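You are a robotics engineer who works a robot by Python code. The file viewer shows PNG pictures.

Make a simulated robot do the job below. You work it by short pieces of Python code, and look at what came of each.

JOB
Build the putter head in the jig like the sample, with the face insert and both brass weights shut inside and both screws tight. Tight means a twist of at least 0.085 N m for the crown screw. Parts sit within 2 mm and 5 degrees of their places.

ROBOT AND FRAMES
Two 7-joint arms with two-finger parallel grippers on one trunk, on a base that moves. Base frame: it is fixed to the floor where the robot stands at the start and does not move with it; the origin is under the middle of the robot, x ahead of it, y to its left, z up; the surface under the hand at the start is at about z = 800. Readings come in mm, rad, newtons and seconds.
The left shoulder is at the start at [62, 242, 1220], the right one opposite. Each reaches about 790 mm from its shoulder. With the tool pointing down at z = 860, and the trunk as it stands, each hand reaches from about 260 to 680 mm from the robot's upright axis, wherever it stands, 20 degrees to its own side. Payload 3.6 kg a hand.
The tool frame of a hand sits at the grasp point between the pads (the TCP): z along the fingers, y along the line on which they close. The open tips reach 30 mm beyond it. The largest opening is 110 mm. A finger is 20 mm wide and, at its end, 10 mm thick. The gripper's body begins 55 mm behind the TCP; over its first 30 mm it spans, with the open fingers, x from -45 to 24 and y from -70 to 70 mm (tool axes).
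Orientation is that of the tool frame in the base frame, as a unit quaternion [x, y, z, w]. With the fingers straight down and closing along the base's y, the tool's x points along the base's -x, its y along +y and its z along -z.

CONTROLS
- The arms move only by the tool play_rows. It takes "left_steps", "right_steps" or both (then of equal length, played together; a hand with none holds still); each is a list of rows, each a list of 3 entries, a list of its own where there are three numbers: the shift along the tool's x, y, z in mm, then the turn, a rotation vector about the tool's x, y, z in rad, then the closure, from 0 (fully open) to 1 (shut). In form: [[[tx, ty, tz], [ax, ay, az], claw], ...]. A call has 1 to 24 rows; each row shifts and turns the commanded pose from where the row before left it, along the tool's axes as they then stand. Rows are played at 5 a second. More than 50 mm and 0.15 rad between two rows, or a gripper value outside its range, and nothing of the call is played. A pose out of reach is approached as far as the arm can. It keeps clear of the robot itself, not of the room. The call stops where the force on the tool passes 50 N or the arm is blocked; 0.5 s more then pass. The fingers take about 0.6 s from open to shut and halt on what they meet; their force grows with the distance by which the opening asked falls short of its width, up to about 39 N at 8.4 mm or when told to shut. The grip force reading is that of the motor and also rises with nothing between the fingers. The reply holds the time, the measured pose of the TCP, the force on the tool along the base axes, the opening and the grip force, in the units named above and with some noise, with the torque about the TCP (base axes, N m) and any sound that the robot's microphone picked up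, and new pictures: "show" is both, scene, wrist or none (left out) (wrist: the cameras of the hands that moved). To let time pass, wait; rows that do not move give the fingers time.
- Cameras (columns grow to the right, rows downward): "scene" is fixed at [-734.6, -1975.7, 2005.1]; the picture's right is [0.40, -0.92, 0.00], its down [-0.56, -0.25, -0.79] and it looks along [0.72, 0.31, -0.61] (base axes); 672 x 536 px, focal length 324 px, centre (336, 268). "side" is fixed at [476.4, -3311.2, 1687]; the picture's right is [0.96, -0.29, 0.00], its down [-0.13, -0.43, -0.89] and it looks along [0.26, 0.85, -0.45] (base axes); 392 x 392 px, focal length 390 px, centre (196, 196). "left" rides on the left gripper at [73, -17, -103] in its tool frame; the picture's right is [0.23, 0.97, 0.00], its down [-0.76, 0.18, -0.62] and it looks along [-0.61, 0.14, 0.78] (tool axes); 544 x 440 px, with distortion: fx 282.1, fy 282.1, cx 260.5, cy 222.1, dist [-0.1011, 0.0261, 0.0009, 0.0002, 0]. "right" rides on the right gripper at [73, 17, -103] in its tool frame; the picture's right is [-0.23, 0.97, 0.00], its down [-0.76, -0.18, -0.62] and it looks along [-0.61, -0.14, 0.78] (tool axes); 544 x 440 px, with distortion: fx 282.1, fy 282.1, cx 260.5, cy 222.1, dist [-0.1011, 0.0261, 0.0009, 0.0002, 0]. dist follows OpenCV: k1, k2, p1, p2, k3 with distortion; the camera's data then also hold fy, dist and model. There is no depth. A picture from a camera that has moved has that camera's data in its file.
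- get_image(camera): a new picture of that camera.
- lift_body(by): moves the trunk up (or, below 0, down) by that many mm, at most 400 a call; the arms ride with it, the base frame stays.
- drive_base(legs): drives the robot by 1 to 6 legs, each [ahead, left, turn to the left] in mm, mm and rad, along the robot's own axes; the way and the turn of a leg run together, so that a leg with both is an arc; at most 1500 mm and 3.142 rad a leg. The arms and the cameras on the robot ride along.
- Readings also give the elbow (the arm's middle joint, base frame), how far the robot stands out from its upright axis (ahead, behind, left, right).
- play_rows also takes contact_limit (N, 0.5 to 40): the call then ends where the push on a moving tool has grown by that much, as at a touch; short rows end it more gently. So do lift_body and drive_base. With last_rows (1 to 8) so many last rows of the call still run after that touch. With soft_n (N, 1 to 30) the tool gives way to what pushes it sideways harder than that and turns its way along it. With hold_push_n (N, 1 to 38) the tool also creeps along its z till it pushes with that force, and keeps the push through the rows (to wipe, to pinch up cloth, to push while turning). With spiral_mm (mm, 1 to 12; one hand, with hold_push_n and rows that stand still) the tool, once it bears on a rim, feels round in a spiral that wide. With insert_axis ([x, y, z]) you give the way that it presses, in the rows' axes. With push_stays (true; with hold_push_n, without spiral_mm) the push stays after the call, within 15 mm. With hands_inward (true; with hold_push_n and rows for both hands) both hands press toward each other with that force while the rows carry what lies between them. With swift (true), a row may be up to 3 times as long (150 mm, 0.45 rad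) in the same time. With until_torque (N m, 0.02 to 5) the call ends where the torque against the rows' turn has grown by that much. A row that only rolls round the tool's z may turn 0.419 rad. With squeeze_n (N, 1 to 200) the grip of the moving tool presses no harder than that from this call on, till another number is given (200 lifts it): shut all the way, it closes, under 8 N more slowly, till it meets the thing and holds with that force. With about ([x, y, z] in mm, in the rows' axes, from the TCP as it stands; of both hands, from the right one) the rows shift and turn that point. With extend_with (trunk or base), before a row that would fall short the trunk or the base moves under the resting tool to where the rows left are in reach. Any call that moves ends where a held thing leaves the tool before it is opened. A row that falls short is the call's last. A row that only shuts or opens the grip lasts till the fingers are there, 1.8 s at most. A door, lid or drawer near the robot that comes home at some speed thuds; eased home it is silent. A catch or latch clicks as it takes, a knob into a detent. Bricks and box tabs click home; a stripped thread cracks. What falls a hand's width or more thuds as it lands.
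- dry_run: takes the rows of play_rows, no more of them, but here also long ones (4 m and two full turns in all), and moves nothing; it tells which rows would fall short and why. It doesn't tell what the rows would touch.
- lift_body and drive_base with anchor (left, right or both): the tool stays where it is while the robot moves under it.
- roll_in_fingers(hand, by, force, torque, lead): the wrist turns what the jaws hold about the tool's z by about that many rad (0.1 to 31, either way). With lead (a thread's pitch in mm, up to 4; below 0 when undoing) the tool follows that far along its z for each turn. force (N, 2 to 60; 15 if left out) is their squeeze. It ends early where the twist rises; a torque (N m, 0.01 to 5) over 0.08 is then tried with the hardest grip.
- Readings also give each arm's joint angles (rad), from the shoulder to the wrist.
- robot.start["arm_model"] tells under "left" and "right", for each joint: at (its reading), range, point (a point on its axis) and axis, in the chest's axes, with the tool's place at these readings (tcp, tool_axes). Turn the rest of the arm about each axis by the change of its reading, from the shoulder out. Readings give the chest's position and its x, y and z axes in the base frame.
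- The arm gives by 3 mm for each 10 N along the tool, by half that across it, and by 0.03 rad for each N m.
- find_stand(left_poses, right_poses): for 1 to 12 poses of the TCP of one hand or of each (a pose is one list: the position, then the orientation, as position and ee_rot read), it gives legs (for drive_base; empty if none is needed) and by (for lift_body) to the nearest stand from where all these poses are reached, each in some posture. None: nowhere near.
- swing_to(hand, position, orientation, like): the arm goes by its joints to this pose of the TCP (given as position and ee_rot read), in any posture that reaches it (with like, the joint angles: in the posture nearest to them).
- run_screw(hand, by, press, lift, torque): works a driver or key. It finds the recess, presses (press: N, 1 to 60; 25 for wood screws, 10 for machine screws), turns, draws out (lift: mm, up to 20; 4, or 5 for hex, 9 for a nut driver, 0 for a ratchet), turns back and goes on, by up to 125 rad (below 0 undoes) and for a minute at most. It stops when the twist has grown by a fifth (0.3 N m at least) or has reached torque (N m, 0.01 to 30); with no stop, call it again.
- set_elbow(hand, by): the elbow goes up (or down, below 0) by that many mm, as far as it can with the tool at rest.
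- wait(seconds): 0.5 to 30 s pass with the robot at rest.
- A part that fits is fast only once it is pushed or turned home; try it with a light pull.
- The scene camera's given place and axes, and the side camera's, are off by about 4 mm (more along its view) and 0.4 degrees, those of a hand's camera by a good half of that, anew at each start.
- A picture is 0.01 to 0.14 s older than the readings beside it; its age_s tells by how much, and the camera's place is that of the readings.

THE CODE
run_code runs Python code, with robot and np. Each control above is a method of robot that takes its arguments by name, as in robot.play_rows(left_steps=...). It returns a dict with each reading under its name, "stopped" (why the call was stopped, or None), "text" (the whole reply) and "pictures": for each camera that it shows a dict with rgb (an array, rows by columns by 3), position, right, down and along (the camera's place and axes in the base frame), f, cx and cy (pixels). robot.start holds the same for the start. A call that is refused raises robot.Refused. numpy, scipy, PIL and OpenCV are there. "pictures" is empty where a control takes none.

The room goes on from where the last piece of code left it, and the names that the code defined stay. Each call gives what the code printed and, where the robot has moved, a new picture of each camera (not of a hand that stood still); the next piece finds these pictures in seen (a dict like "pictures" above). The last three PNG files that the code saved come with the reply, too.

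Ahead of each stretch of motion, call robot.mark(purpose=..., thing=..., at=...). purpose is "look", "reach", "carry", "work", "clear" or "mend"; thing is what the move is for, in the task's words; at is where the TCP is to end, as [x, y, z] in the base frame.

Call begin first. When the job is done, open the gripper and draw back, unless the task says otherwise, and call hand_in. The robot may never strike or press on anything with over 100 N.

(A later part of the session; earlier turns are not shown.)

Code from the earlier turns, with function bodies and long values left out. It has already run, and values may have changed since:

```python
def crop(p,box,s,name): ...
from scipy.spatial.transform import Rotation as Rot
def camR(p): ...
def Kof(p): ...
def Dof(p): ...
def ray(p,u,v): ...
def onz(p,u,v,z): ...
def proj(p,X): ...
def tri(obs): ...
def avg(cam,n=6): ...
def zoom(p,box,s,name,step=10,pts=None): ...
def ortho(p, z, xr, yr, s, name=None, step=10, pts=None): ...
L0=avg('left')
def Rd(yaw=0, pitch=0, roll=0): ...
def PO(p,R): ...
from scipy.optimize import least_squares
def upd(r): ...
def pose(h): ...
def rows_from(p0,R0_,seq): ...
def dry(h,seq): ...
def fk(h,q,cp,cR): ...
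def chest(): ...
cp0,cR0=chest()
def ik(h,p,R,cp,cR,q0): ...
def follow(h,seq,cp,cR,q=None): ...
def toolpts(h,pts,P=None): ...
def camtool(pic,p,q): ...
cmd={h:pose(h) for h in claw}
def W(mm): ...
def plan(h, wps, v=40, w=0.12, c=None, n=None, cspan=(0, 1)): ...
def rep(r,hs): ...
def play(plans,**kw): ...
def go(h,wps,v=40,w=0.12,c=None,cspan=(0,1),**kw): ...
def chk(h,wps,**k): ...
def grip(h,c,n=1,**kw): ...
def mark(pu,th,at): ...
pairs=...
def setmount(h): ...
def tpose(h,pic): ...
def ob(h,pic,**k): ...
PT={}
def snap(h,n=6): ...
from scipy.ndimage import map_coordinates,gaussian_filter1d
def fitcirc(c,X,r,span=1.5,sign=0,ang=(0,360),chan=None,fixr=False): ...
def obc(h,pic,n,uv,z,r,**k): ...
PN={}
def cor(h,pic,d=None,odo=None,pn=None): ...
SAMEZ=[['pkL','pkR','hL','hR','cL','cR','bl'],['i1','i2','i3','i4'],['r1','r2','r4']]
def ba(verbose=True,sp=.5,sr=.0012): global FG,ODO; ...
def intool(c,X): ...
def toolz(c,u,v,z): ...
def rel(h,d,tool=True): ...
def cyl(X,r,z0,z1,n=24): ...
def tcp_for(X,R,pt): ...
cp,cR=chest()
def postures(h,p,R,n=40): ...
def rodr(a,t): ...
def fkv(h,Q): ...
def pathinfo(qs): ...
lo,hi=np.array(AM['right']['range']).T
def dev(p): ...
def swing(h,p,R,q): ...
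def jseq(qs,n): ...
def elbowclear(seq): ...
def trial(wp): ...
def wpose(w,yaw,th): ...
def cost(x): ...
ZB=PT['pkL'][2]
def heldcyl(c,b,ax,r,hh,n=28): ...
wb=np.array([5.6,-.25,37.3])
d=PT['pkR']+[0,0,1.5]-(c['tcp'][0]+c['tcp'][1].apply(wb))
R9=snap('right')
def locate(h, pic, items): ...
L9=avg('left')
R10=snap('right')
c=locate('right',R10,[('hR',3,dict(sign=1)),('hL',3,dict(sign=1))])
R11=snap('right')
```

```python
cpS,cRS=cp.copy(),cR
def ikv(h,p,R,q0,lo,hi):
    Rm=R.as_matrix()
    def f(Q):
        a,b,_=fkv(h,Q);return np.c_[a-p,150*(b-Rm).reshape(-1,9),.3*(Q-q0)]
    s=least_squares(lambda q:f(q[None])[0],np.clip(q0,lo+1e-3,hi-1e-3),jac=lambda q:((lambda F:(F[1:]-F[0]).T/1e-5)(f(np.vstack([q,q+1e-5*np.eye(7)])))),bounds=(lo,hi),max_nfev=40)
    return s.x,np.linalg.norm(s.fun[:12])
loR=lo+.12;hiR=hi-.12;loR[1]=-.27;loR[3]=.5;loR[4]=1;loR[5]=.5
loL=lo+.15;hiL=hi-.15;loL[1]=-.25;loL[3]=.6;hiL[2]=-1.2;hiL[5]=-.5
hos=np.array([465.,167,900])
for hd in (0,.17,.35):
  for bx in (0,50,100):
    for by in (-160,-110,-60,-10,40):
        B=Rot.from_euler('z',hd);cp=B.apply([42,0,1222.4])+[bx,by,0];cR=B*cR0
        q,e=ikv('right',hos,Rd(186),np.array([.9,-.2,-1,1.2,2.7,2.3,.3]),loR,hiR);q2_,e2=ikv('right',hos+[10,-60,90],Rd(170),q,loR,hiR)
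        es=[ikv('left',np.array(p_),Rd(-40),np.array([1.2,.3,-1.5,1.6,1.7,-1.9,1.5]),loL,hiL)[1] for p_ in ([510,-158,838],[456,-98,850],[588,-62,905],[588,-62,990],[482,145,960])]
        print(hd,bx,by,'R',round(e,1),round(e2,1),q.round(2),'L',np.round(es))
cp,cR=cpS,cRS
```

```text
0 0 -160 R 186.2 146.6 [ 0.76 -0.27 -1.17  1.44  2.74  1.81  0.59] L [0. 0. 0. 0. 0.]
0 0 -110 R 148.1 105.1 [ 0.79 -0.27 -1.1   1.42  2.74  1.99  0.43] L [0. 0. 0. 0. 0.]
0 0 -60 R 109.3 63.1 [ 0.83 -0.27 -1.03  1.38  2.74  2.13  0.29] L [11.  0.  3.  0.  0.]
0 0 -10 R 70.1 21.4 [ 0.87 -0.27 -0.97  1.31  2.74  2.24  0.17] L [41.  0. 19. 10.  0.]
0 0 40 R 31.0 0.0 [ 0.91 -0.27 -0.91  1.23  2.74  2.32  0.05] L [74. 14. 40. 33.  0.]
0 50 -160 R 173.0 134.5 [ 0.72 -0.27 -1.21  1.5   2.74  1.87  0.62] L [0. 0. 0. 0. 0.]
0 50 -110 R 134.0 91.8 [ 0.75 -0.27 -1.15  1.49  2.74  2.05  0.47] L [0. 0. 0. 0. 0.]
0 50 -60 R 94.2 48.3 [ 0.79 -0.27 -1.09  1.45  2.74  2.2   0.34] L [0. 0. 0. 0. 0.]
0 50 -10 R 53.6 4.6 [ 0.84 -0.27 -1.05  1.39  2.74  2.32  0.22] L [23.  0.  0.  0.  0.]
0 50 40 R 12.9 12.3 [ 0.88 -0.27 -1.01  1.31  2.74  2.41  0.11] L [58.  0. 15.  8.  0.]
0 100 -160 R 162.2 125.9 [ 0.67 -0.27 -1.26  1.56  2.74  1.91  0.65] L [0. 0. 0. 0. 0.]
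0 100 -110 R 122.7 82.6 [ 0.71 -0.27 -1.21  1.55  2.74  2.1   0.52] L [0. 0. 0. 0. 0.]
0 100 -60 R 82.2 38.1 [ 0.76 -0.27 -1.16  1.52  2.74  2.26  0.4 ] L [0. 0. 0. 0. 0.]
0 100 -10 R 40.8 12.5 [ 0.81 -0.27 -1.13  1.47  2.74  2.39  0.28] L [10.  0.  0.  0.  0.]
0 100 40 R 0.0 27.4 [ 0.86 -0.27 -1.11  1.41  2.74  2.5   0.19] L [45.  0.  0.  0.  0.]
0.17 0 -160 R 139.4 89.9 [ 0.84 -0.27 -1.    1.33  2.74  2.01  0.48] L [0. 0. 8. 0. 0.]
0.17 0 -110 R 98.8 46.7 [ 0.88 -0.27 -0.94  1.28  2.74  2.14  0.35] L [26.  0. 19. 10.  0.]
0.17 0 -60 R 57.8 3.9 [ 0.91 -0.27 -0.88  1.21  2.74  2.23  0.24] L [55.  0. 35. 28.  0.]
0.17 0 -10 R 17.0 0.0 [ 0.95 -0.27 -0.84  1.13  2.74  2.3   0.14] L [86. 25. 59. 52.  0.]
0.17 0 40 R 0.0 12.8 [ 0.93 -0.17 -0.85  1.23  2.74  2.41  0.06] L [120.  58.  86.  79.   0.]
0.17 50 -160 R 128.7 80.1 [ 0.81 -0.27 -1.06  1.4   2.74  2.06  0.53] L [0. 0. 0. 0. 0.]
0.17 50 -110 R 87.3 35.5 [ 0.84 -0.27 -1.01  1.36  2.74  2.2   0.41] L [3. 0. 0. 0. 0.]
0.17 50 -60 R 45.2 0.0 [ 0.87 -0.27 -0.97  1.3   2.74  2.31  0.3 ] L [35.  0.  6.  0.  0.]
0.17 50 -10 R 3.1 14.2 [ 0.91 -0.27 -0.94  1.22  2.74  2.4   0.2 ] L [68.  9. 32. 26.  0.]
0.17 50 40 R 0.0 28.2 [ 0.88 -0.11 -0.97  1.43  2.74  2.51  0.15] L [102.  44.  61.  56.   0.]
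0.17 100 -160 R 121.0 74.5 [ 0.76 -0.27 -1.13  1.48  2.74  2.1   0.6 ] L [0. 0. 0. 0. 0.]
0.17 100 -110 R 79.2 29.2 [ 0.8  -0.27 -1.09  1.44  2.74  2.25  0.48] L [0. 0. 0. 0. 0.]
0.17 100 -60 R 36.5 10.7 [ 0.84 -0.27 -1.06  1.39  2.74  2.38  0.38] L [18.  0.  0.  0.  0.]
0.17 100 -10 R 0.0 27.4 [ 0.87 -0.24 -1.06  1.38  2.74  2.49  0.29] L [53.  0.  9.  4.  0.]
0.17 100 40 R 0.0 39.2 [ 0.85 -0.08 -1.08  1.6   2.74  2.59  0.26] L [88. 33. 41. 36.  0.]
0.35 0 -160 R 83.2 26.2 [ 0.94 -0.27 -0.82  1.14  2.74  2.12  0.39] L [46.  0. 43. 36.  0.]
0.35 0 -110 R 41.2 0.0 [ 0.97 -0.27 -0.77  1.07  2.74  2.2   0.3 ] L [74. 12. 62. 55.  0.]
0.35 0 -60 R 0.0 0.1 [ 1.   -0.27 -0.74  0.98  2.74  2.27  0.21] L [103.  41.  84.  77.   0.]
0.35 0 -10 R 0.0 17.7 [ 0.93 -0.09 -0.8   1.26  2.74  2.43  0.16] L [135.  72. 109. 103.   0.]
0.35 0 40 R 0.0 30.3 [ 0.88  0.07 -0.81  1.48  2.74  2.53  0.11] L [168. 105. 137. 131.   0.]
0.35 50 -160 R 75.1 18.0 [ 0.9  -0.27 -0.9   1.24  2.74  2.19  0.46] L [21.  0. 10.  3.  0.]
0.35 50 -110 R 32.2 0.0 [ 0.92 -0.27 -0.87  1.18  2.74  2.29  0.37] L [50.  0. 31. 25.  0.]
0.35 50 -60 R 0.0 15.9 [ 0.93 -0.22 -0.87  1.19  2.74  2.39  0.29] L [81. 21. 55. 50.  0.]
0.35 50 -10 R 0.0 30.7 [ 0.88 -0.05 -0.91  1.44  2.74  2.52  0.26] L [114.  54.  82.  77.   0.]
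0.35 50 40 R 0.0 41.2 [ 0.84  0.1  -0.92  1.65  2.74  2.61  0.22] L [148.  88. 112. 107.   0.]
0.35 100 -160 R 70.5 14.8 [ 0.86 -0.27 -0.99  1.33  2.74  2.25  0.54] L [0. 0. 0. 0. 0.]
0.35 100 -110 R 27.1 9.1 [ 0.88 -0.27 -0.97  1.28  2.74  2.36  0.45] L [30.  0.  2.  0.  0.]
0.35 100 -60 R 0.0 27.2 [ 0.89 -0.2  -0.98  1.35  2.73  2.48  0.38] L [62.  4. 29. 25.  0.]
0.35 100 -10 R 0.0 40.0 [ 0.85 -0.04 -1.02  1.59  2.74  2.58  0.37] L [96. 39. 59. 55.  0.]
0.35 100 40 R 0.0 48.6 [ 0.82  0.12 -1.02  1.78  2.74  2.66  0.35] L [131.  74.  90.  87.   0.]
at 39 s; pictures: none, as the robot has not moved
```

```python
for yaw in (-85,-60,-30):
    print('L w1',yaw,dry('left',[([500,0,990],Rd(yaw)),([510,-158,900],Rd(yaw)),([510,-158,838],Rd(yaw)),([500,0,960],Rd(yaw)),([510,148,880],Rd(yaw))]))
    print('L w1 tilt',yaw,dry('left',[([500,0,990],Rd(yaw,10)),([510,-158,900],Rd(yaw,12)),([510,-158,838],Rd(yaw,12)),([500,0,960],Rd(yaw,12)),([510,148,880],Rd(yaw,12))]))
print('L rest',dry('left',[([456,-98,950],Rd(-85)),([456,-98,850],Rd(-85)),([482,102,900],Rd(-85)),([588,-62,1000],Rd(-85)),([588,-62,905],Rd(-85)),([588,-62,1000],Rd(-85)),([482,102,960],Rd(-85))]))
for y0 in (-10,10):
  print('R crown',dry('right',[([515,90,930],Rd(65,19)),([620,10,995],Rd(52,19)),([780,-270,990],Rd(15,12)),([812,-367,920],Rd(y0)),([812,-367,850],Rd(y0)),([812,-367,920],Rd(y0)),([740,-200,1000],Rd(y0+60)),([620,0,1000],Rd(y0+130)),([465,167,930],Rd(y0+186)),([465,167,900],Rd(y0+186))]))
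```

```text
L w1 -85 left hand would fall short: row 1, 2, 3, 4, 5 (row 1: the arm would meet the other arm; short by 123.0 mm and 0.122 rad; another posture of the arm reaches the last pose; with extend_with the robot looks for a place from which the rows are in reach)
L w1 tilt -85 left hand would fall short: row 1, 2, 3, 4, 5 (row 1: the arm would meet the other arm; short by 115.0 mm and 0.07 rad; another posture of the arm reaches the last pose; with extend_with the robot looks for a place from which the rows are in reach)
L w1 -60 left hand would fall short: row 1, 2, 3, 4, 5 (row 1: the arm would meet the other arm; short by 125.0 mm and 0.192 rad; another posture of the arm reaches the last pose; with extend_with the robot looks for a place from which the rows are in reach)
L w1 tilt -60 left hand would fall short: row 1, 2, 3, 4, 5 (row 1: the arm would meet the other arm; short by 116.0 mm and 0.157 rad; another posture of the arm reaches the last pose; with extend_with the robot looks for a place from which the rows are in reach)
L w1 -30 left hand would fall short: row 1, 2, 3, 4, 5 (row 1: the arm would meet the other arm; short by 126.0 mm and 0.367 rad; another posture of the arm reaches the last pose; with extend_with the robot looks for a place from which the rows are in reach)
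L w1 tilt -30 left hand would fall short: row 1, 2, 3, 4, 5 (row 1: the arm would meet the other arm; short by 117.0 mm and 0.314 rad; another posture of the arm reaches the last pose; with extend_with the robot looks for a place from which the rows are in reach)
L rest left hand would fall short: row 1, 2, 3, 4, 5, 6, 7 (row 1: the arm would meet the other arm; short by 221.0 mm and 0.175 rad; the last pose is in reach with the trunk moved by -100.0 mm; with extend_with the robot looks for a place from which the rows are in reach)
R crown every row is in reach
R crown every row is in reach
at 39 s; pictures: scene, side
```

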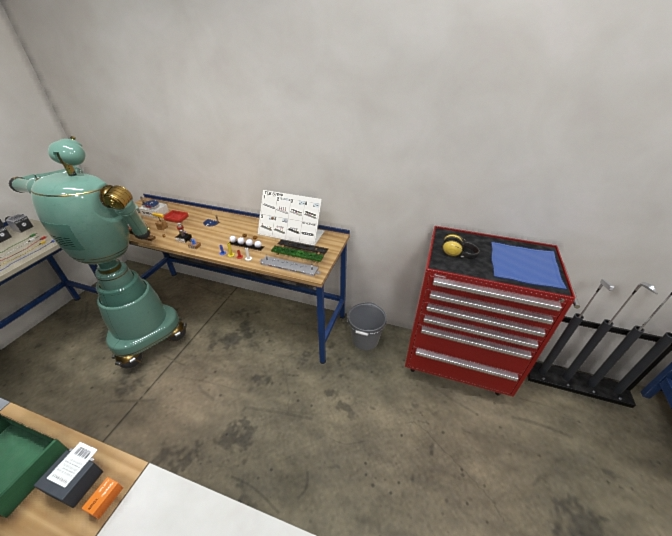

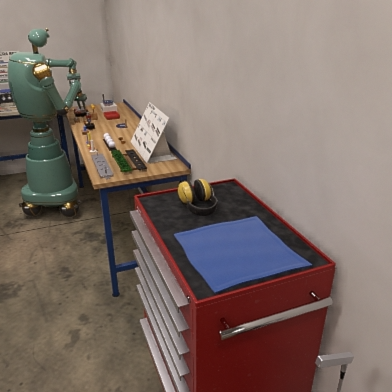

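```python
Rc=Rd(0)
wp=[([515,90,930],Rd(65,19)),([630,5,1000],Rd(52,19)),([780,-250,1000],Rd(15,10)),([810,-367,925],Rc)]
chk('right',wp);print(elbowclear(plan('right',wp)[1]))
mark('reach','crown',[812,-367,850])
r=go('right',wp,v=38,c=W(36))
R12=snap('right');zoom(R12,(200,0,460,180),5,'a.png',10)
for yaw in (-85,-60,-30):
    print('L w1',yaw,dry('left',[([500,0,990],Rd(yaw)),([510,-158,900],Rd(yaw)),([510,-158,838],Rd(yaw)),([500,0,960],Rd(yaw)),([510,148,880],Rd(yaw))]))
    print('L w1 tilt',yaw,dry('left',[([500,0,990],Rd(yaw,10)),([510,-158,900],Rd(yaw,12)),([510,-158,838],Rd(yaw,12)),([500,0,960],Rd(yaw,12)),([510,148,880],Rd(yaw,12))]))
print('L rest',dry('left',[([456,-98,950],Rd(-85)),([456,-98,850],Rd(-85)),([482,102,900],Rd(-85)),([588,-62,1000],Rd(-85)),([588,-62,905],Rd(-85)),([588,-62,1000],Rd(-85)),([482,102,960],Rd(-85))]))
```

```text
right 19 every row is in reach
(106, 932)
t 43.8 stopped None {"right joints allow a turn about the tool's z of": [1.047, -5.236]}
right p [ 809.2 -367.8  924.4] err [-0.8 -0.8 -0.6] rot err [ 0.   -0.    0.11] F [0.4, -0.4, -0.6] M [0.0, -0.02, 0.0] w 33.7 g 0.1 q [0.99, 0.4, 0.0, 0.963, 2.512, 2.379, 2.182] elb [526.5, -343.2, 1060.2]
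tcp by cam [ 809.6  -367.45  924.35] minus cmd [-0.4  -0.45 -0.65] rot err [0.05 0.14 0.13]
L w1 -85 every row is in reach
L w1 tilt -85 every row is in reach
L w1 -60 every row is in reach
L w1 tilt -60 every row is in reach
L w1 -30 every row is in reach
L w1 tilt -30 every row is in reach
L rest every row is in reach
at 44 s; pictures: scene, right, side, a.png
```

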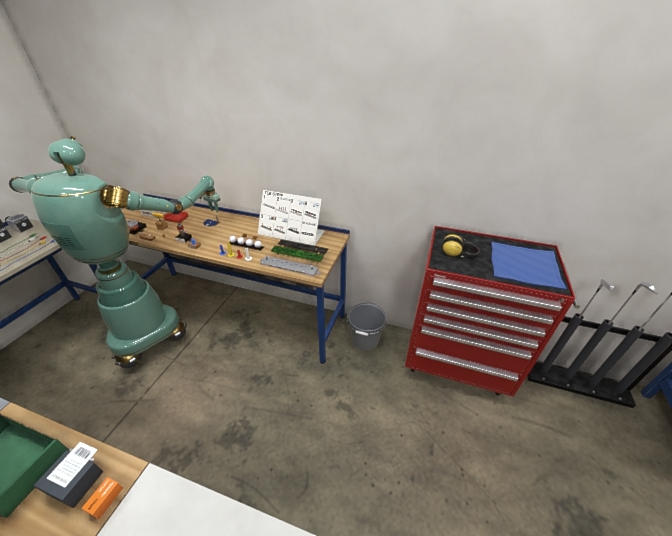

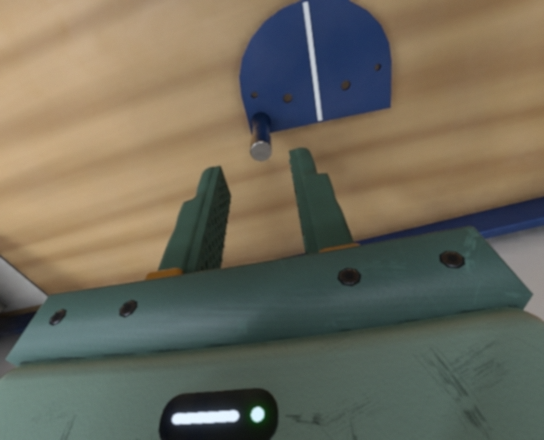

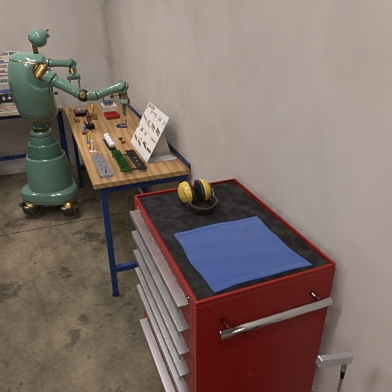

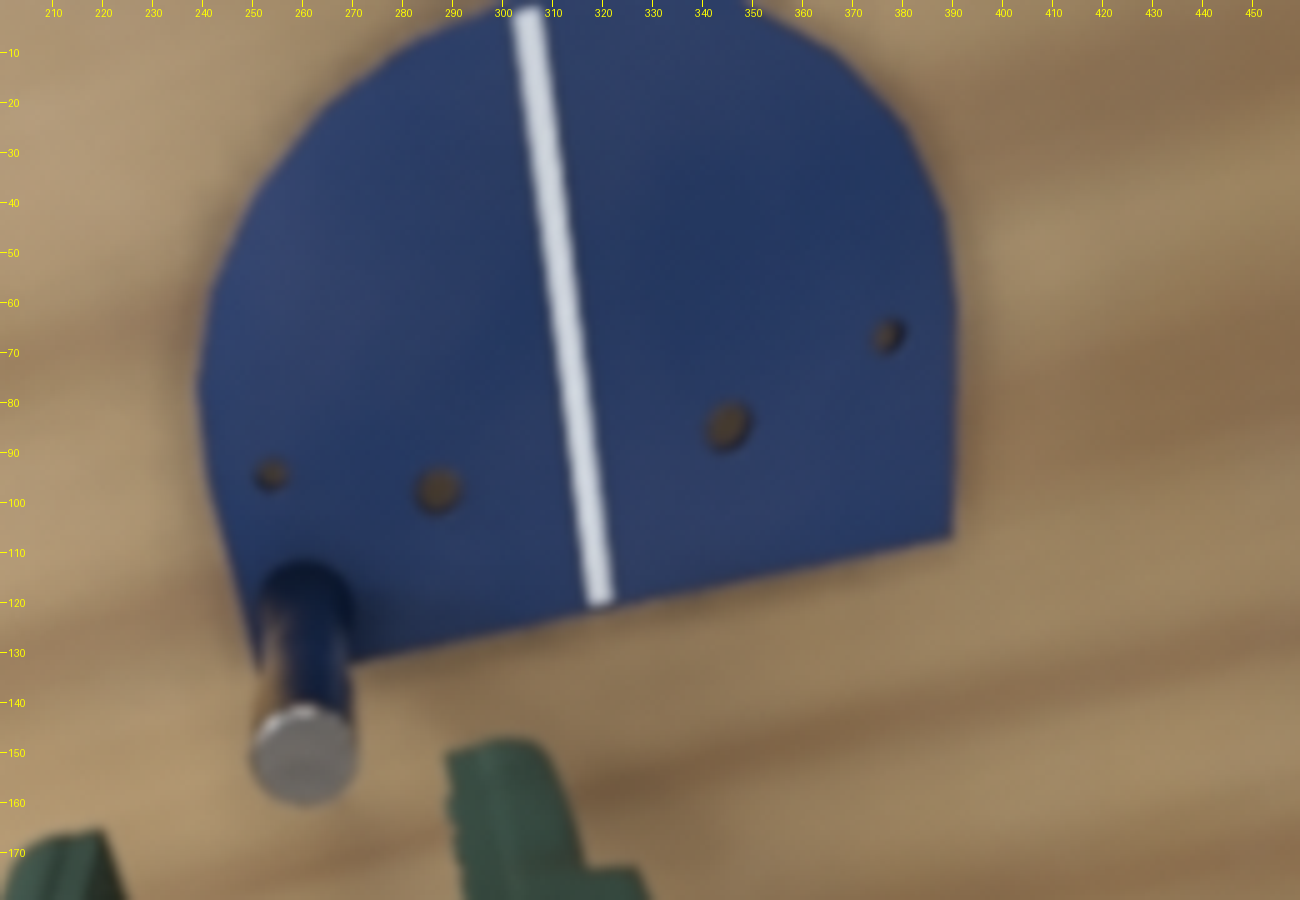

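```python
Rl=Rd(-85.4)
mark('reach','brass weight',[510,-158,838])
r=go('left',[([500,-10,975],Rd(-85.4,3))],c=W(50))
L10=snap('left')
r=go('left',[([508,-140,925],Rl),([510,-157,885],Rl)],c=W(40),v=32)
L11=snap('left')
zoom(L10,(140,60,460,280),4,'a.png',10);zoom(L11,(130,0,430,200),4.5,'b.png',10)
```

```text
t 46.8 stopped None {"left joints allow a turn about the tool's z of": [4.189, -2.443]}
left p [498.   -9.6 973.6] err [-2.   0.4 -1.4] rot err [-0.02  0.36 -0.07] F [-0.4, -0.9, -0.4] M [0.01, 0.04, 0.04] w 50.7 g 0.1 q [1.347, 0.166, -1.452, 1.97, 1.997, -2.101, 0.815] elb [475.2, 289.6, 1119.1]
tcp by cam [500.52 -10.69 972.79] minus cmd [ 0.52 -0.69 -2.21] rot err [0.04 0.17 0.05]
t 48.9 stopped None {"left joints allow a turn about the tool's z of": [3.491, -2.443]}
left p [ 509.1 -156.7  882.7] err [-0.9  0.3 -2.3] rot err [0.07 0.25 0.02] F [0.0, 0.1, -0.1] M [0.0, 0.01, -0.03] w 40.7 g 0.1 q [1.155, -0.333, -1.562, 1.312, 1.689, -1.977, 0.62] elb [452.8, 127.5, 1076.6]
tcp by cam [ 508.84 -159.43  883.8 ] minus cmd [-1.16 -2.43 -1.2 ] rot err [-0.03  0.16  0.08]
at 49 s; pictures: scene, left, side, a.png, b.png
```

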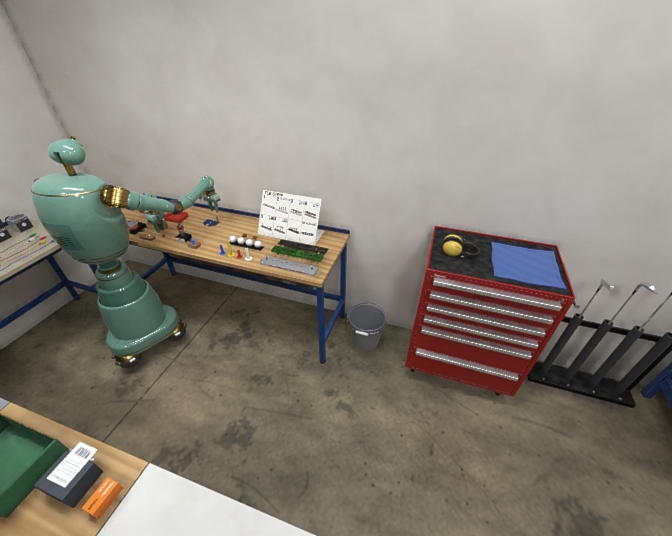

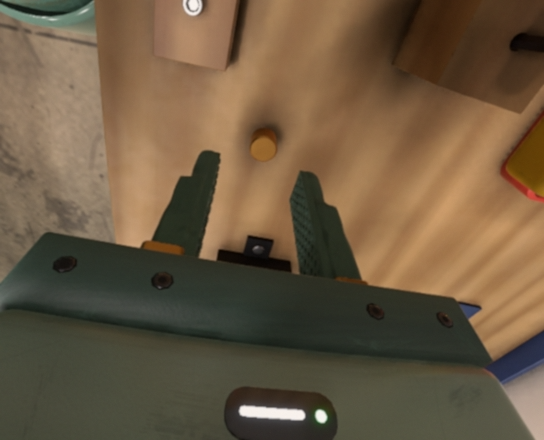

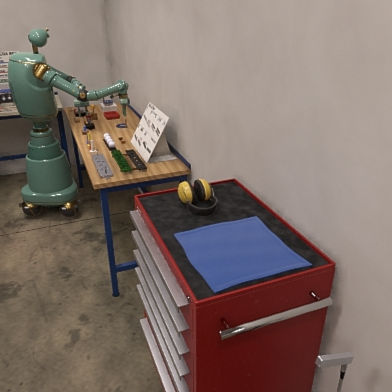

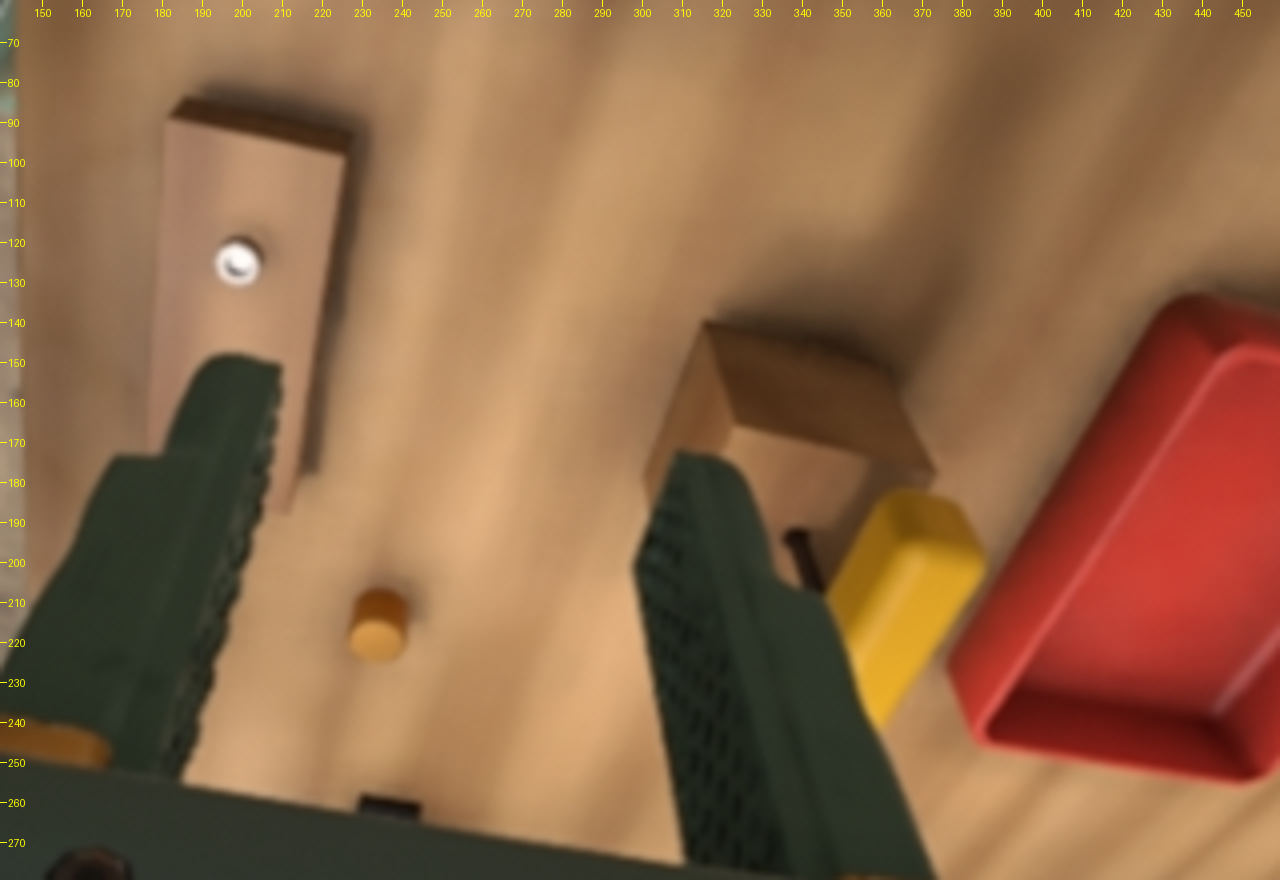

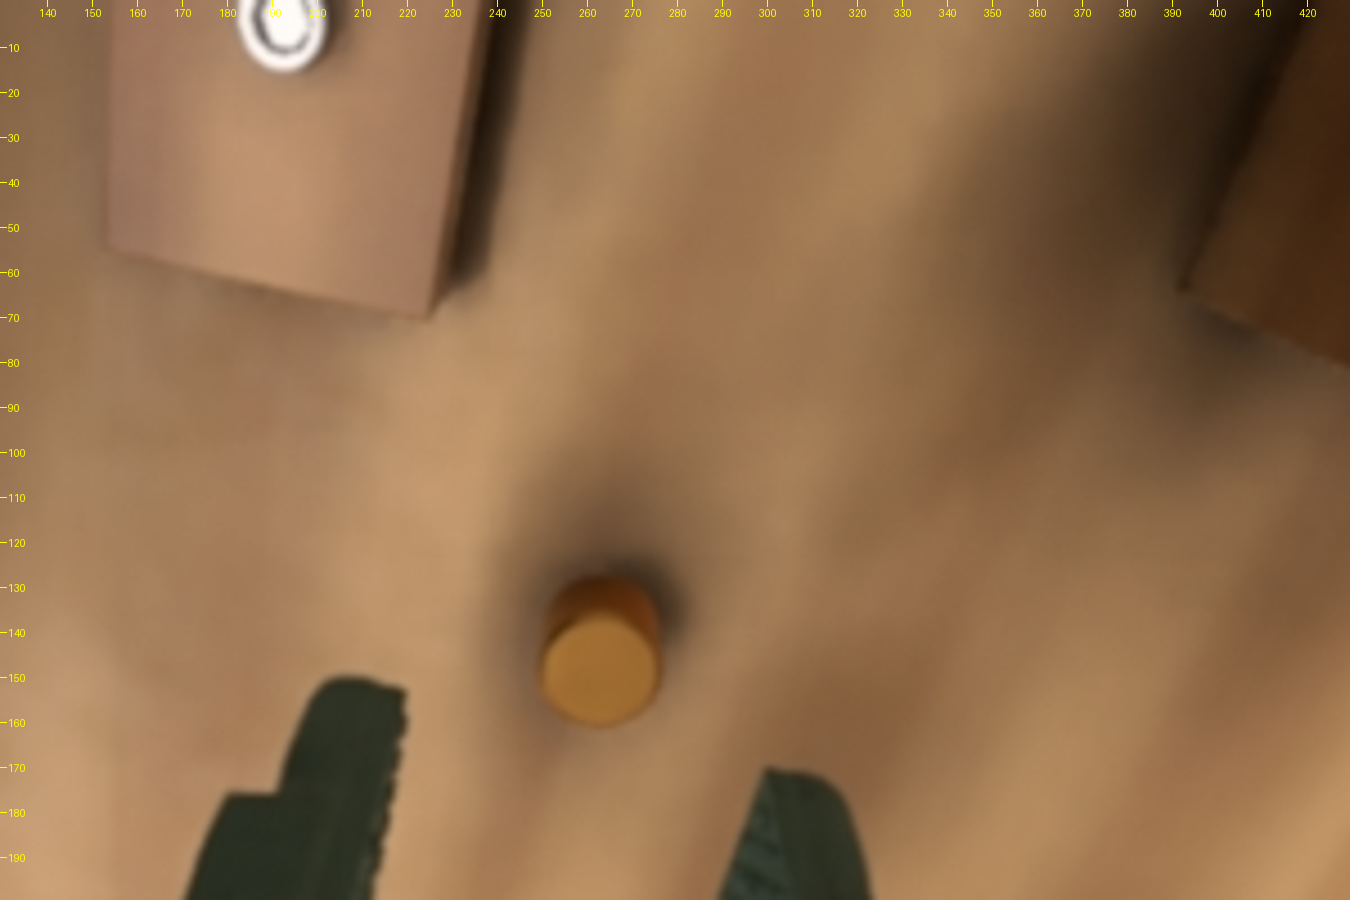

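```python
ob('left',L10,w1=(233.5,219.6),sA=(198.8,125.4),bk1=(211.5,188),bk2=(225.8,98.6),bk3=(181,89.3),kb1=(322.8,165.5),kh=(338.2,194),kb0=(315.3,139.5))
ob('left',L11,w1=(262.6,148.5),sB=(192,4.3),bk1=(224.5,70.5),bk4=(152.5,54))
ob('left',L0,sA=(66.5,72.6),sB=(30.7,68.6),bk1=(17.5,82.5),bk2=(94,90.3),bk3=(88.5,56.3),bk4=(5.7,47),kb1=(76.3,168),kh=(63.3,182),kb0=(94.5,152))
ob('right',R12,ht=(260.4,150.9),cpA=(253.8,94.6),csA=(287.3,98),csB=(345.3,85.1),cpB=(377.1,66.9),ccB=(390.2,107.3),st=(319.7,120.3))
SAMEZ+= [['bk1','bk2','bk3','bk4'],['sA','sB']]
ba(['w1','sA','sB','bk1','bk2','bk3','bk4','kb1','kb0','kh','ht','cpA','cpB','csA','csB','ccB','pkL','pkR','hL','hR'],sp=.8)
c=cor('left',L11);print(c['tcp'][0]-cmd['left'][0])
zoom(c,(235,115,295,175),12,'a.png',5,pts=cyl(PT['w1'],8.8,800,PT['w1'][2]))
```

```text
L [-0.17  1.76  0.32] [-0.04 -0.03 -0.24] R [-2.47  0.24  0.83] [-0.1  -0.2   0.08] fing [-0.41  0.56 -0.36] odo [-1.0447e+00  1.5328e+00 -9.0000e-04] cost 90.5 168 sd [0.38 0.32 0.71] [0.41 0.33 0.73]
{'L0': [-0.1, 0.2, 1.0], 'L1': [-0.1, -0.3, 0.1], 'L4': [0.3, -0.8, 0.6], 'L5': [-0.4, -0.5, 0.2], 'R8': [-0.8, 0.4, -0.8], 'R7': [-0.1, -0.5, -0.5], 'L8': [0.1, -0.3, 0.1], 'L2': [-0.2, 0.4, -0.2], 'L3': [0.6, 0.0, 0.0], 'R1': [0.5, 0.0, 0.1], 'R2': [-0.2, 1.2, 0.4], 'R12': [0.1, -0.5, 0.3], 'R3': [-0.5, -0.5, -0.3], 'R4': [0.1, -0.1, -0.6], 'L10': [-0.4, 0.5, 0.1], 'L11': [1.1, 0.8, -0.8]}
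pkR [513.2 103.8 850.4] [0.4 0.4 0.8] [0.1, 0.2, 0.2, 0.1, 0.1, 0.2, 0.3]
pkL [509.6 147.5 850.4] [0.4 0.4 0.8] [0.2, 0.1, 0.1, 0.0, 0.1, 0.3]
hL [479.7 145.1 850.5] [0.3 0.4 0.8] [0.2, 0.2, 0.0, 0.2, 0.3, 0.0]
hR [483.3 101.3 850.5] [0.4 0.4 0.8] [0.3, 0.1, 0.1]
ht [ 812.5 -367.2  860.5] [0.9 0.5 1.6] [0.2, 0.1, 0.1]
cpA [ 791.5 -367.2  804.3] [0.7 0.6 1.2] [0.4, 0.1, 0.1]
csA [ 799.6 -343.2  804.3] [0.7 0.5 1.2] [0.1, 0.1, 0.1]
csB [ 799.5 -299.3  804.3] [0.7 0.5 1.2] [0.1, 0.1]
cpB [ 791.4 -275.4  804.3] [0.7 0.5 1.2] [0.1, 0.1]
ccB [ 823.3 -265.1  804.3] [0.7 0.5 1.2] [0.3, 0.3, 0.2, 0.2]
w1 [ 514.  -160.   810.4] [0.8 1.4 2.2] [0.2, 0.1]
sA [452.6 -50.  819.1] [0.6 0.8 1.5] [0.1, 0.1]
bk1 [ 478.6 -120.6  812.9] [0.6 0.9 1.5] [0.2, 0.1, 0.3]
bk2 [470.4 -20.6 812.8] [0.6 0.7 1.5] [0.3, 0.4]
bk3 [430.4 -24.1 812.8] [0.5 0.7 1.5] [0.3, 0.4]
kb1 [568.6 -38.5 848.8] [1.8 1.7 3.4] [0.1, 0.1]
kh [597.7 -63.1 846.9] [2.8 2.8 4.6] [0.0, 0.0]
kb0 [568.3 -37.2 797.6] [1.6 1.5 3.6] [0.0, 0.0]
sB [456.3 -94.5 819.1] [0.6 0.8 1.5] [0.0, 0.0]
bk4 [ 438.5 -123.7  812.9] [0.6 0.9 1.5] [0.2, 0.4]
[-0.02037471 -1.66000179 -2.0284655 ]
at 49 s; pictures: a.png
```

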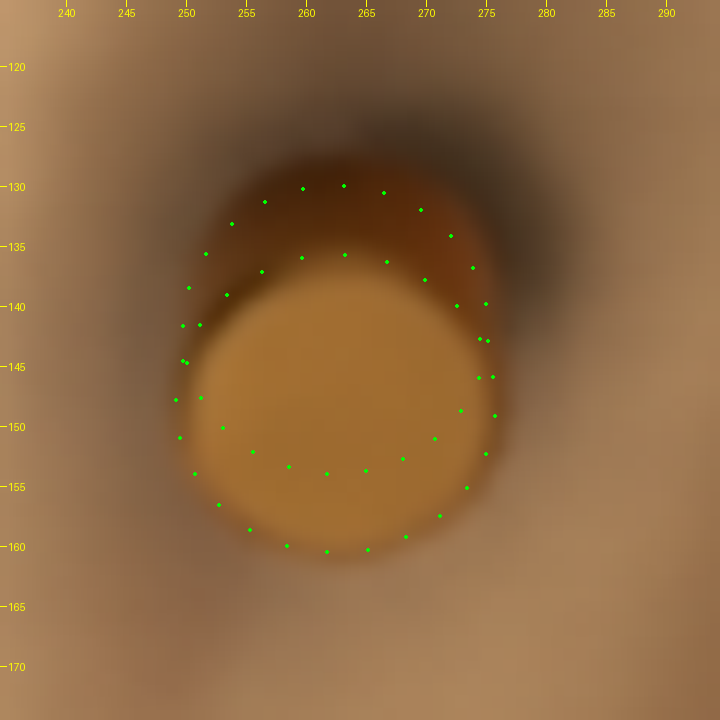

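```python
X=onz(c,262.6,148.7,813.5);print(X)
g=np.array([X[0]+.2,X[1]+1.2,837.6]);chk('left',[(g,Rl)])
r=go('left',[(g+[0,0,22],Rl),(g,Rl)],v=18,c=W(30))
r=grip('left',1,squeeze_n=15)
L12=snap('left');c=cor('left',L12)
zoom(c,(225,135,305,215),11,'a.png',5,pts=cyl(X,8.8,799,813.5));zoom(L12,(120,0,280,110),7,'b.png',10)
```

```text
[ 513.63610886 -158.80889452  813.5       ]
left 2 every row is in reach
t 50.3 stopped None {"left joints allow a turn about the tool's z of": [3.491, -2.443]}
left p [ 513.  -158.1  837. ] err [-0.8 -0.5 -0.6] rot err [-0.17  0.32  0.18] F [0.1, -0.3, -0.3] M [0.02, -0.02, -0.02] w 29.4 g 0.1 q [1.066, -0.342, -1.595, 1.201, 1.55, -1.857, 0.49] elb [436.0, 121.3, 1056.5]
t 51.3 stopped None {'left_mean force': [0.29, -0.13, 0.36], 'right_mean force': [-0.24, 0.06, -0.13], "left joints allow a turn about the tool's z of": [3.491, -2.443]}
left p [ 512.7 -158.   837.2] err [-1.1 -0.4 -0.4] rot err [-0.17  0.32  0.18] F [0.0, -0.2, 1.0] M [-0.02, 0.03, -0.02] w 17.0 g 12.5 q [1.066, -0.342, -1.595, 1.199, 1.552, -1.857, 0.49] elb [436.0, 121.3, 1056.5]
tcp by cam [ 512.67 -156.72  836.21] minus cmd [-1.16  0.89 -1.39] rot err [-0.19  0.14  0.08]
at 51 s; pictures: scene, left, side, a.png, b.png
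```

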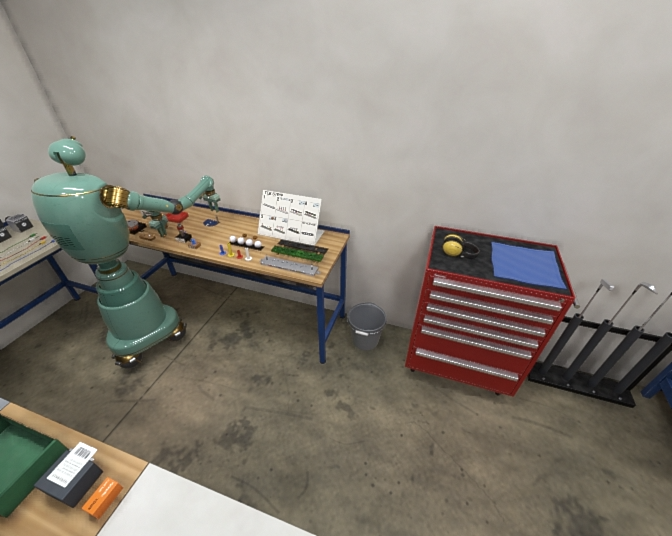

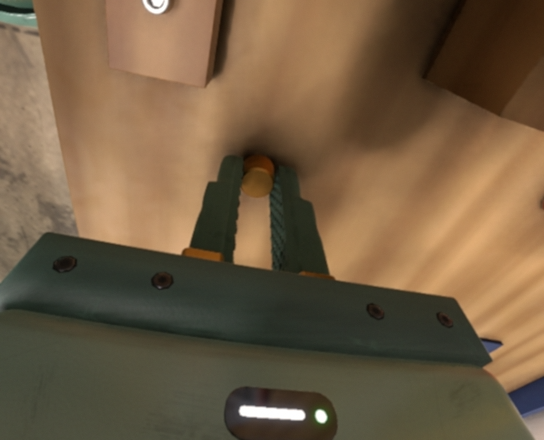

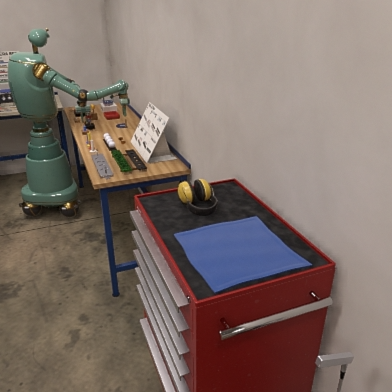

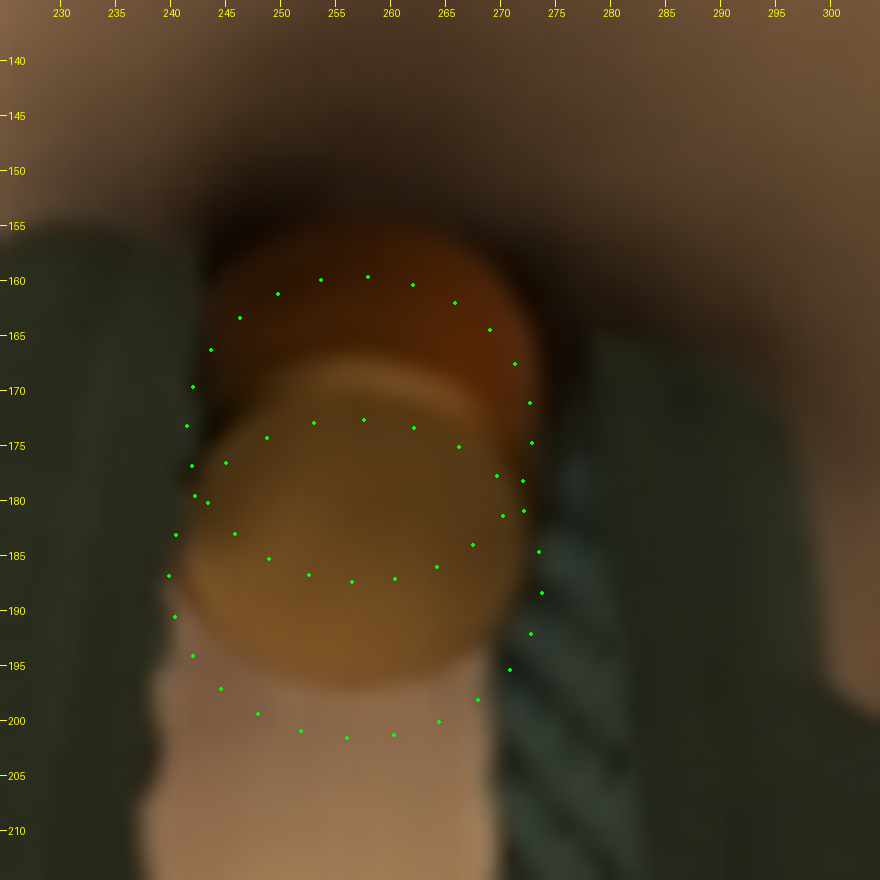

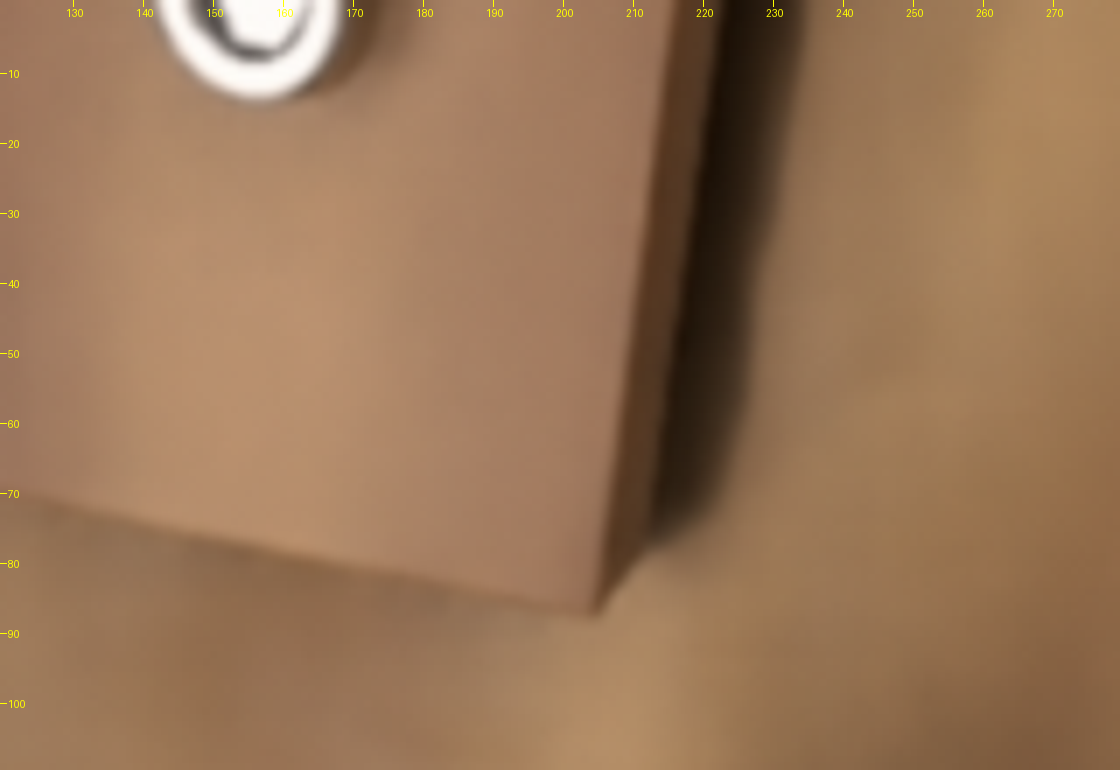

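```python
print([toolz(c,256.8,182.6,z).round(2) for z in(22,23.5,25)])
wb=toolz(c,256.8,182.6,23.3)+[0,0,14.7];wb[1]=0
tp=tcp_for(PT['pkL']+[0,0,10],Rl,wb)+[.8,0,1]
wp=[(g+[-2,0,45],Rl),([497,-120,925],Rl),([497,60,935],Rl),(tp+[-2,-8,18],Rl),(tp,Rl)]
chk('left',wp)
mark('carry','brass weight',tp-[0,0,16])
r=go('left',wp,v=35)
L13=snap('left');c=cor('left',L13)
zoom(c,(150,70,370,250),5.5,'a.png',10,pts=cyl(PT['pkL'],9.2,ZB,ZB)+cyl(PT['hL'],3,ZB,ZB,8)+cyl(PT['hR'],3,ZB,ZB,8)+[PT['cL'],PT['jc']]+list(heldcyl(c,wb,np.array([0,0,-1.]),8.8,14.7)))
```

```text
[array([ 1.27,  0.08, 22.  ]), array([ 0.41,  0.26, 23.5 ]), array([-0.46,  0.44, 25.  ])]
left 12 every row is in reach
t 55.3 stopped None {"left joints allow a turn about the tool's z of": [3.491, -2.618]}
left p [510.7 147.  899.8] err [0.3 0.  0.4] rot err [0.   0.   0.02] F [0.4, 0.4, -0.8] M [0.0, -0.02, -0.01] w 16.9 g 12.5 q [1.112, 0.627, -1.377, 2.089, 1.773, -2.037, 0.419] elb [386.2, 406.6, 1076.3]
tcp by cam [510.42 146.49 900.08] minus cmd [ 0.02 -0.47  0.64] rot err [0.03 0.04 0.13]
at 55 s; pictures: scene, left, side, a.png
```

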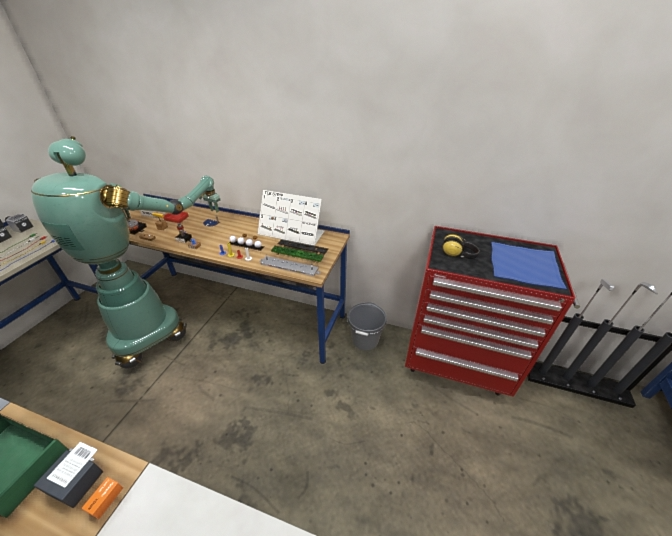

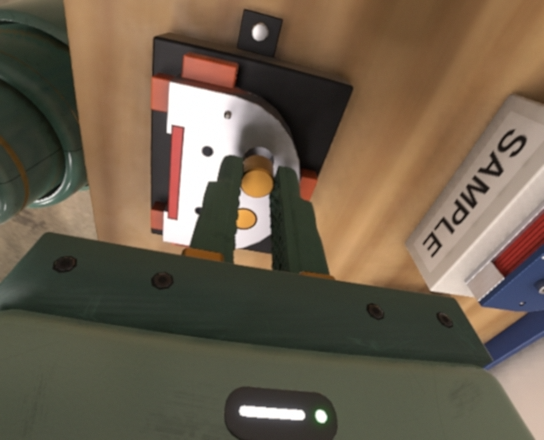

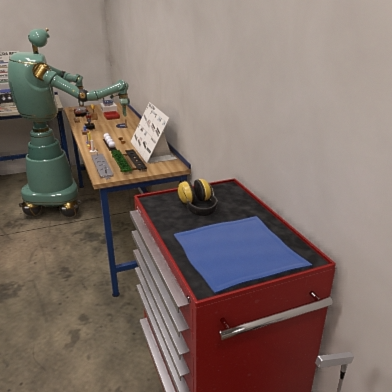

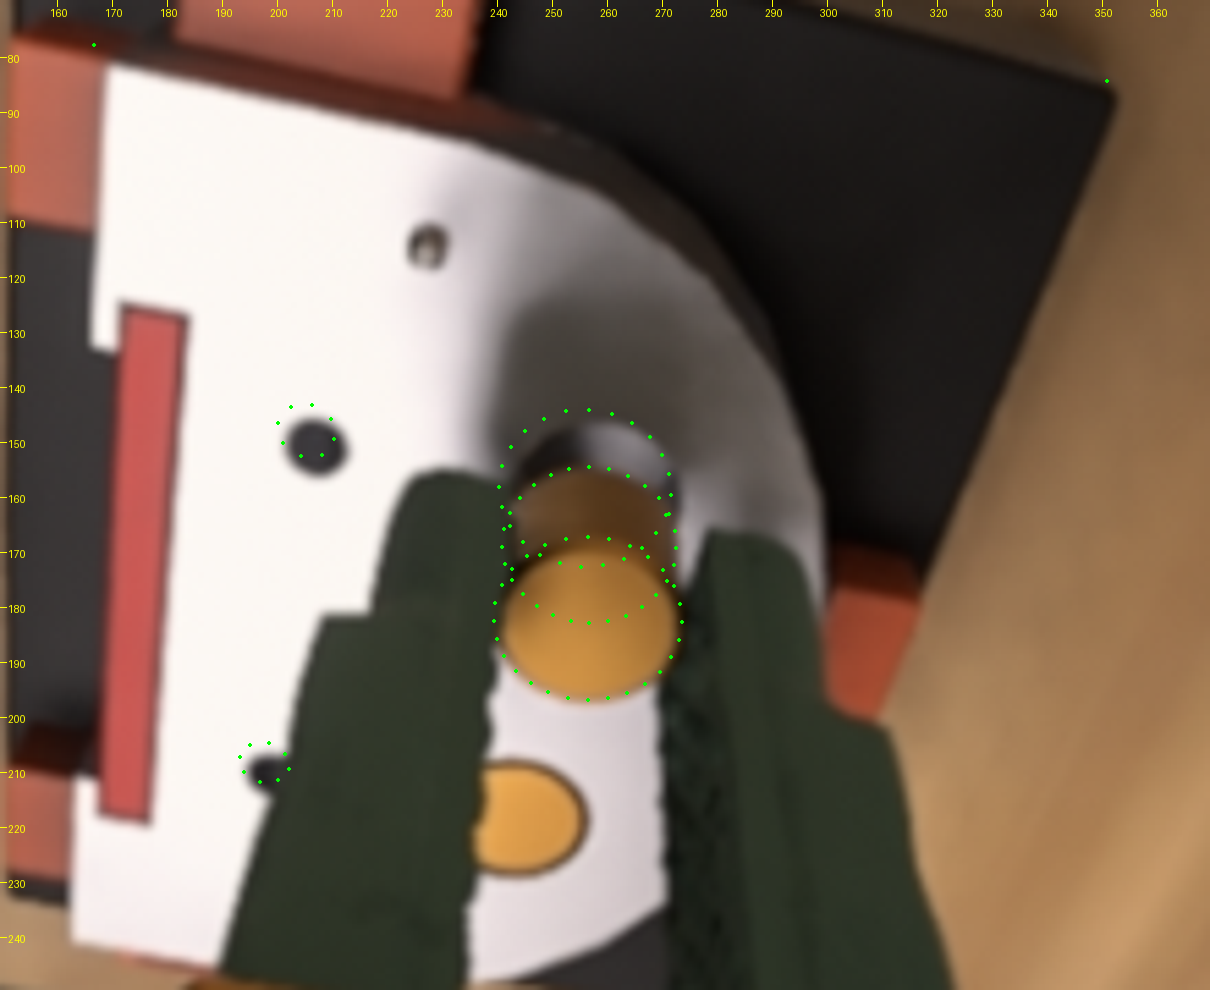

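```python
def corner(c,X,dirs,L=(2,12)):
    # refine a corner on a level plane from its two edges
    g=c['rgb'].astype(float)[:,:,2];X=np.array(X,float)
    for it in range(2):
        A=[];b=[]
        for a in dirs:
            t=np.array([np.cos(np.radians(a)),np.sin(np.radians(a)),0]);n=np.array([-t[1],t[0],0]);ss=np.linspace(-2.5,2.5,101)/(it+1)
            pr=np.mean([map_coordinates(g,proj(c,X+l*t+ss[:,None]*n)[:,::-1].T,order=3) for l in np.linspace(*L,10)],0)
            A.append(n[:2]);b.append(ss[np.argmax(np.abs(gaussian_filter1d(pr,3,order=1,mode='nearest')))])
        X[:2]+=np.linalg.solve(A,b)
    return X
JY=4.7;CD={'cL':(JY,JY-90),'cR':(JY,JY+90),'jc':(JY+180,JY-90),'jr':(JY+180,JY+90)}
def locate(h,pic,items=(),corners=(),uvs={}):
    PN.pop(id(pic),None);rd=np.array([x[1] for x in pairs[h] if x[0] is pic][0])-tpose(h,pic)[0];PN[id(pic)]=np.r_[rd*.6,0,0,0]
    for it in range(2):
        c=cor(h,pic);uv=list(uvs.values());X=[PT[n] for n in uvs]
        for n,r_,kw in items: uv.append(proj(c,fitcirc(c,PT[n],r_,**kw)[0])[0]);X.append(PT[n])
        for n in corners: uv.append(proj(c,corner(c,PT[n],CD[n]))[0]);X.append(PT[n])
        s=least_squares(lambda x:np.r_[(x-np.r_[rd*.6,0,0,0])/([.6]*3+[.001]*3),((proj(cor(h,pic,pn=x),X)-uv)/.3).ravel()],np.zeros(6),x_scale='jac',loss='soft_l1',f_scale=2);PN[id(pic)]=s.x
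    c=cor(h,pic);print('tcp',c['tcp'][0].round(2),'minus cmd',(c['tcp'][0]-cmd[h][0]).round(2),'res',(s.fun[6:]*.3).round(1));return c
c=locate('left',L13,[('hL',3,dict(sign=1))],['cL','cR'],{'jc':(353,86.7)})
d=PT['pkL']+[0,0,1.5]-(c['tcp'][0]+c['tcp'][1].apply(wb));print(d)
r=go('left',[(rel('left',d*[1,1,.6],False),None),(rel('left',d,False),None)],v=4,contact_limit=4)
L14=snap('left');c=locate('left',L14,[('hL',3,dict(sign=1))],['cL','cR'])
print('off',PT['pkL']-(c['tcp'][0]+c['tcp'][1].apply(wb)))
zoom(c,(225,135,295,205),12,'a.png',5,pts=cyl(PT['pkL'],9.25,ZB,ZB))
```

```text
tcp [508.96 147.42 899.34] minus cmd [-1.44  0.46 -0.1 ] res [-0.3  0.2  0.2 -0.4 -0.1 -0.3  0.1  0.4]
[ 0.67867276 -0.46478499 -9.40494247]
t 56.4 stopped None {"left joints allow a turn about the tool's z of": [3.491, -2.618]}
left p [510.6 146.7 891.7] err [-0.5  0.2  1.7] rot err [0.   0.   0.02] F [-0.1, -0.7, -0.7] M [0.0, 0.01, 0.0] w 16.9 g 12.0 q [1.091, 0.621, -1.377, 2.073, 1.745, -2.023, 0.4] elb [387.6, 408.2, 1072.9]
tcp by cam [510.81 146.48 891.53] minus cmd [-0.26 -0.01  1.5 ] rot err [-0.03  0.08  0.11]
tcp [509.73 147.08 891.69] minus cmd [-1.34  0.59  1.66] res [ 0.2 -0.2 -0.1  0.1 -0.2  0. ]
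off [-0.07557313 -0.10129925 -3.25270416]
at 56 s; pictures: scene, left, side, a.png
```

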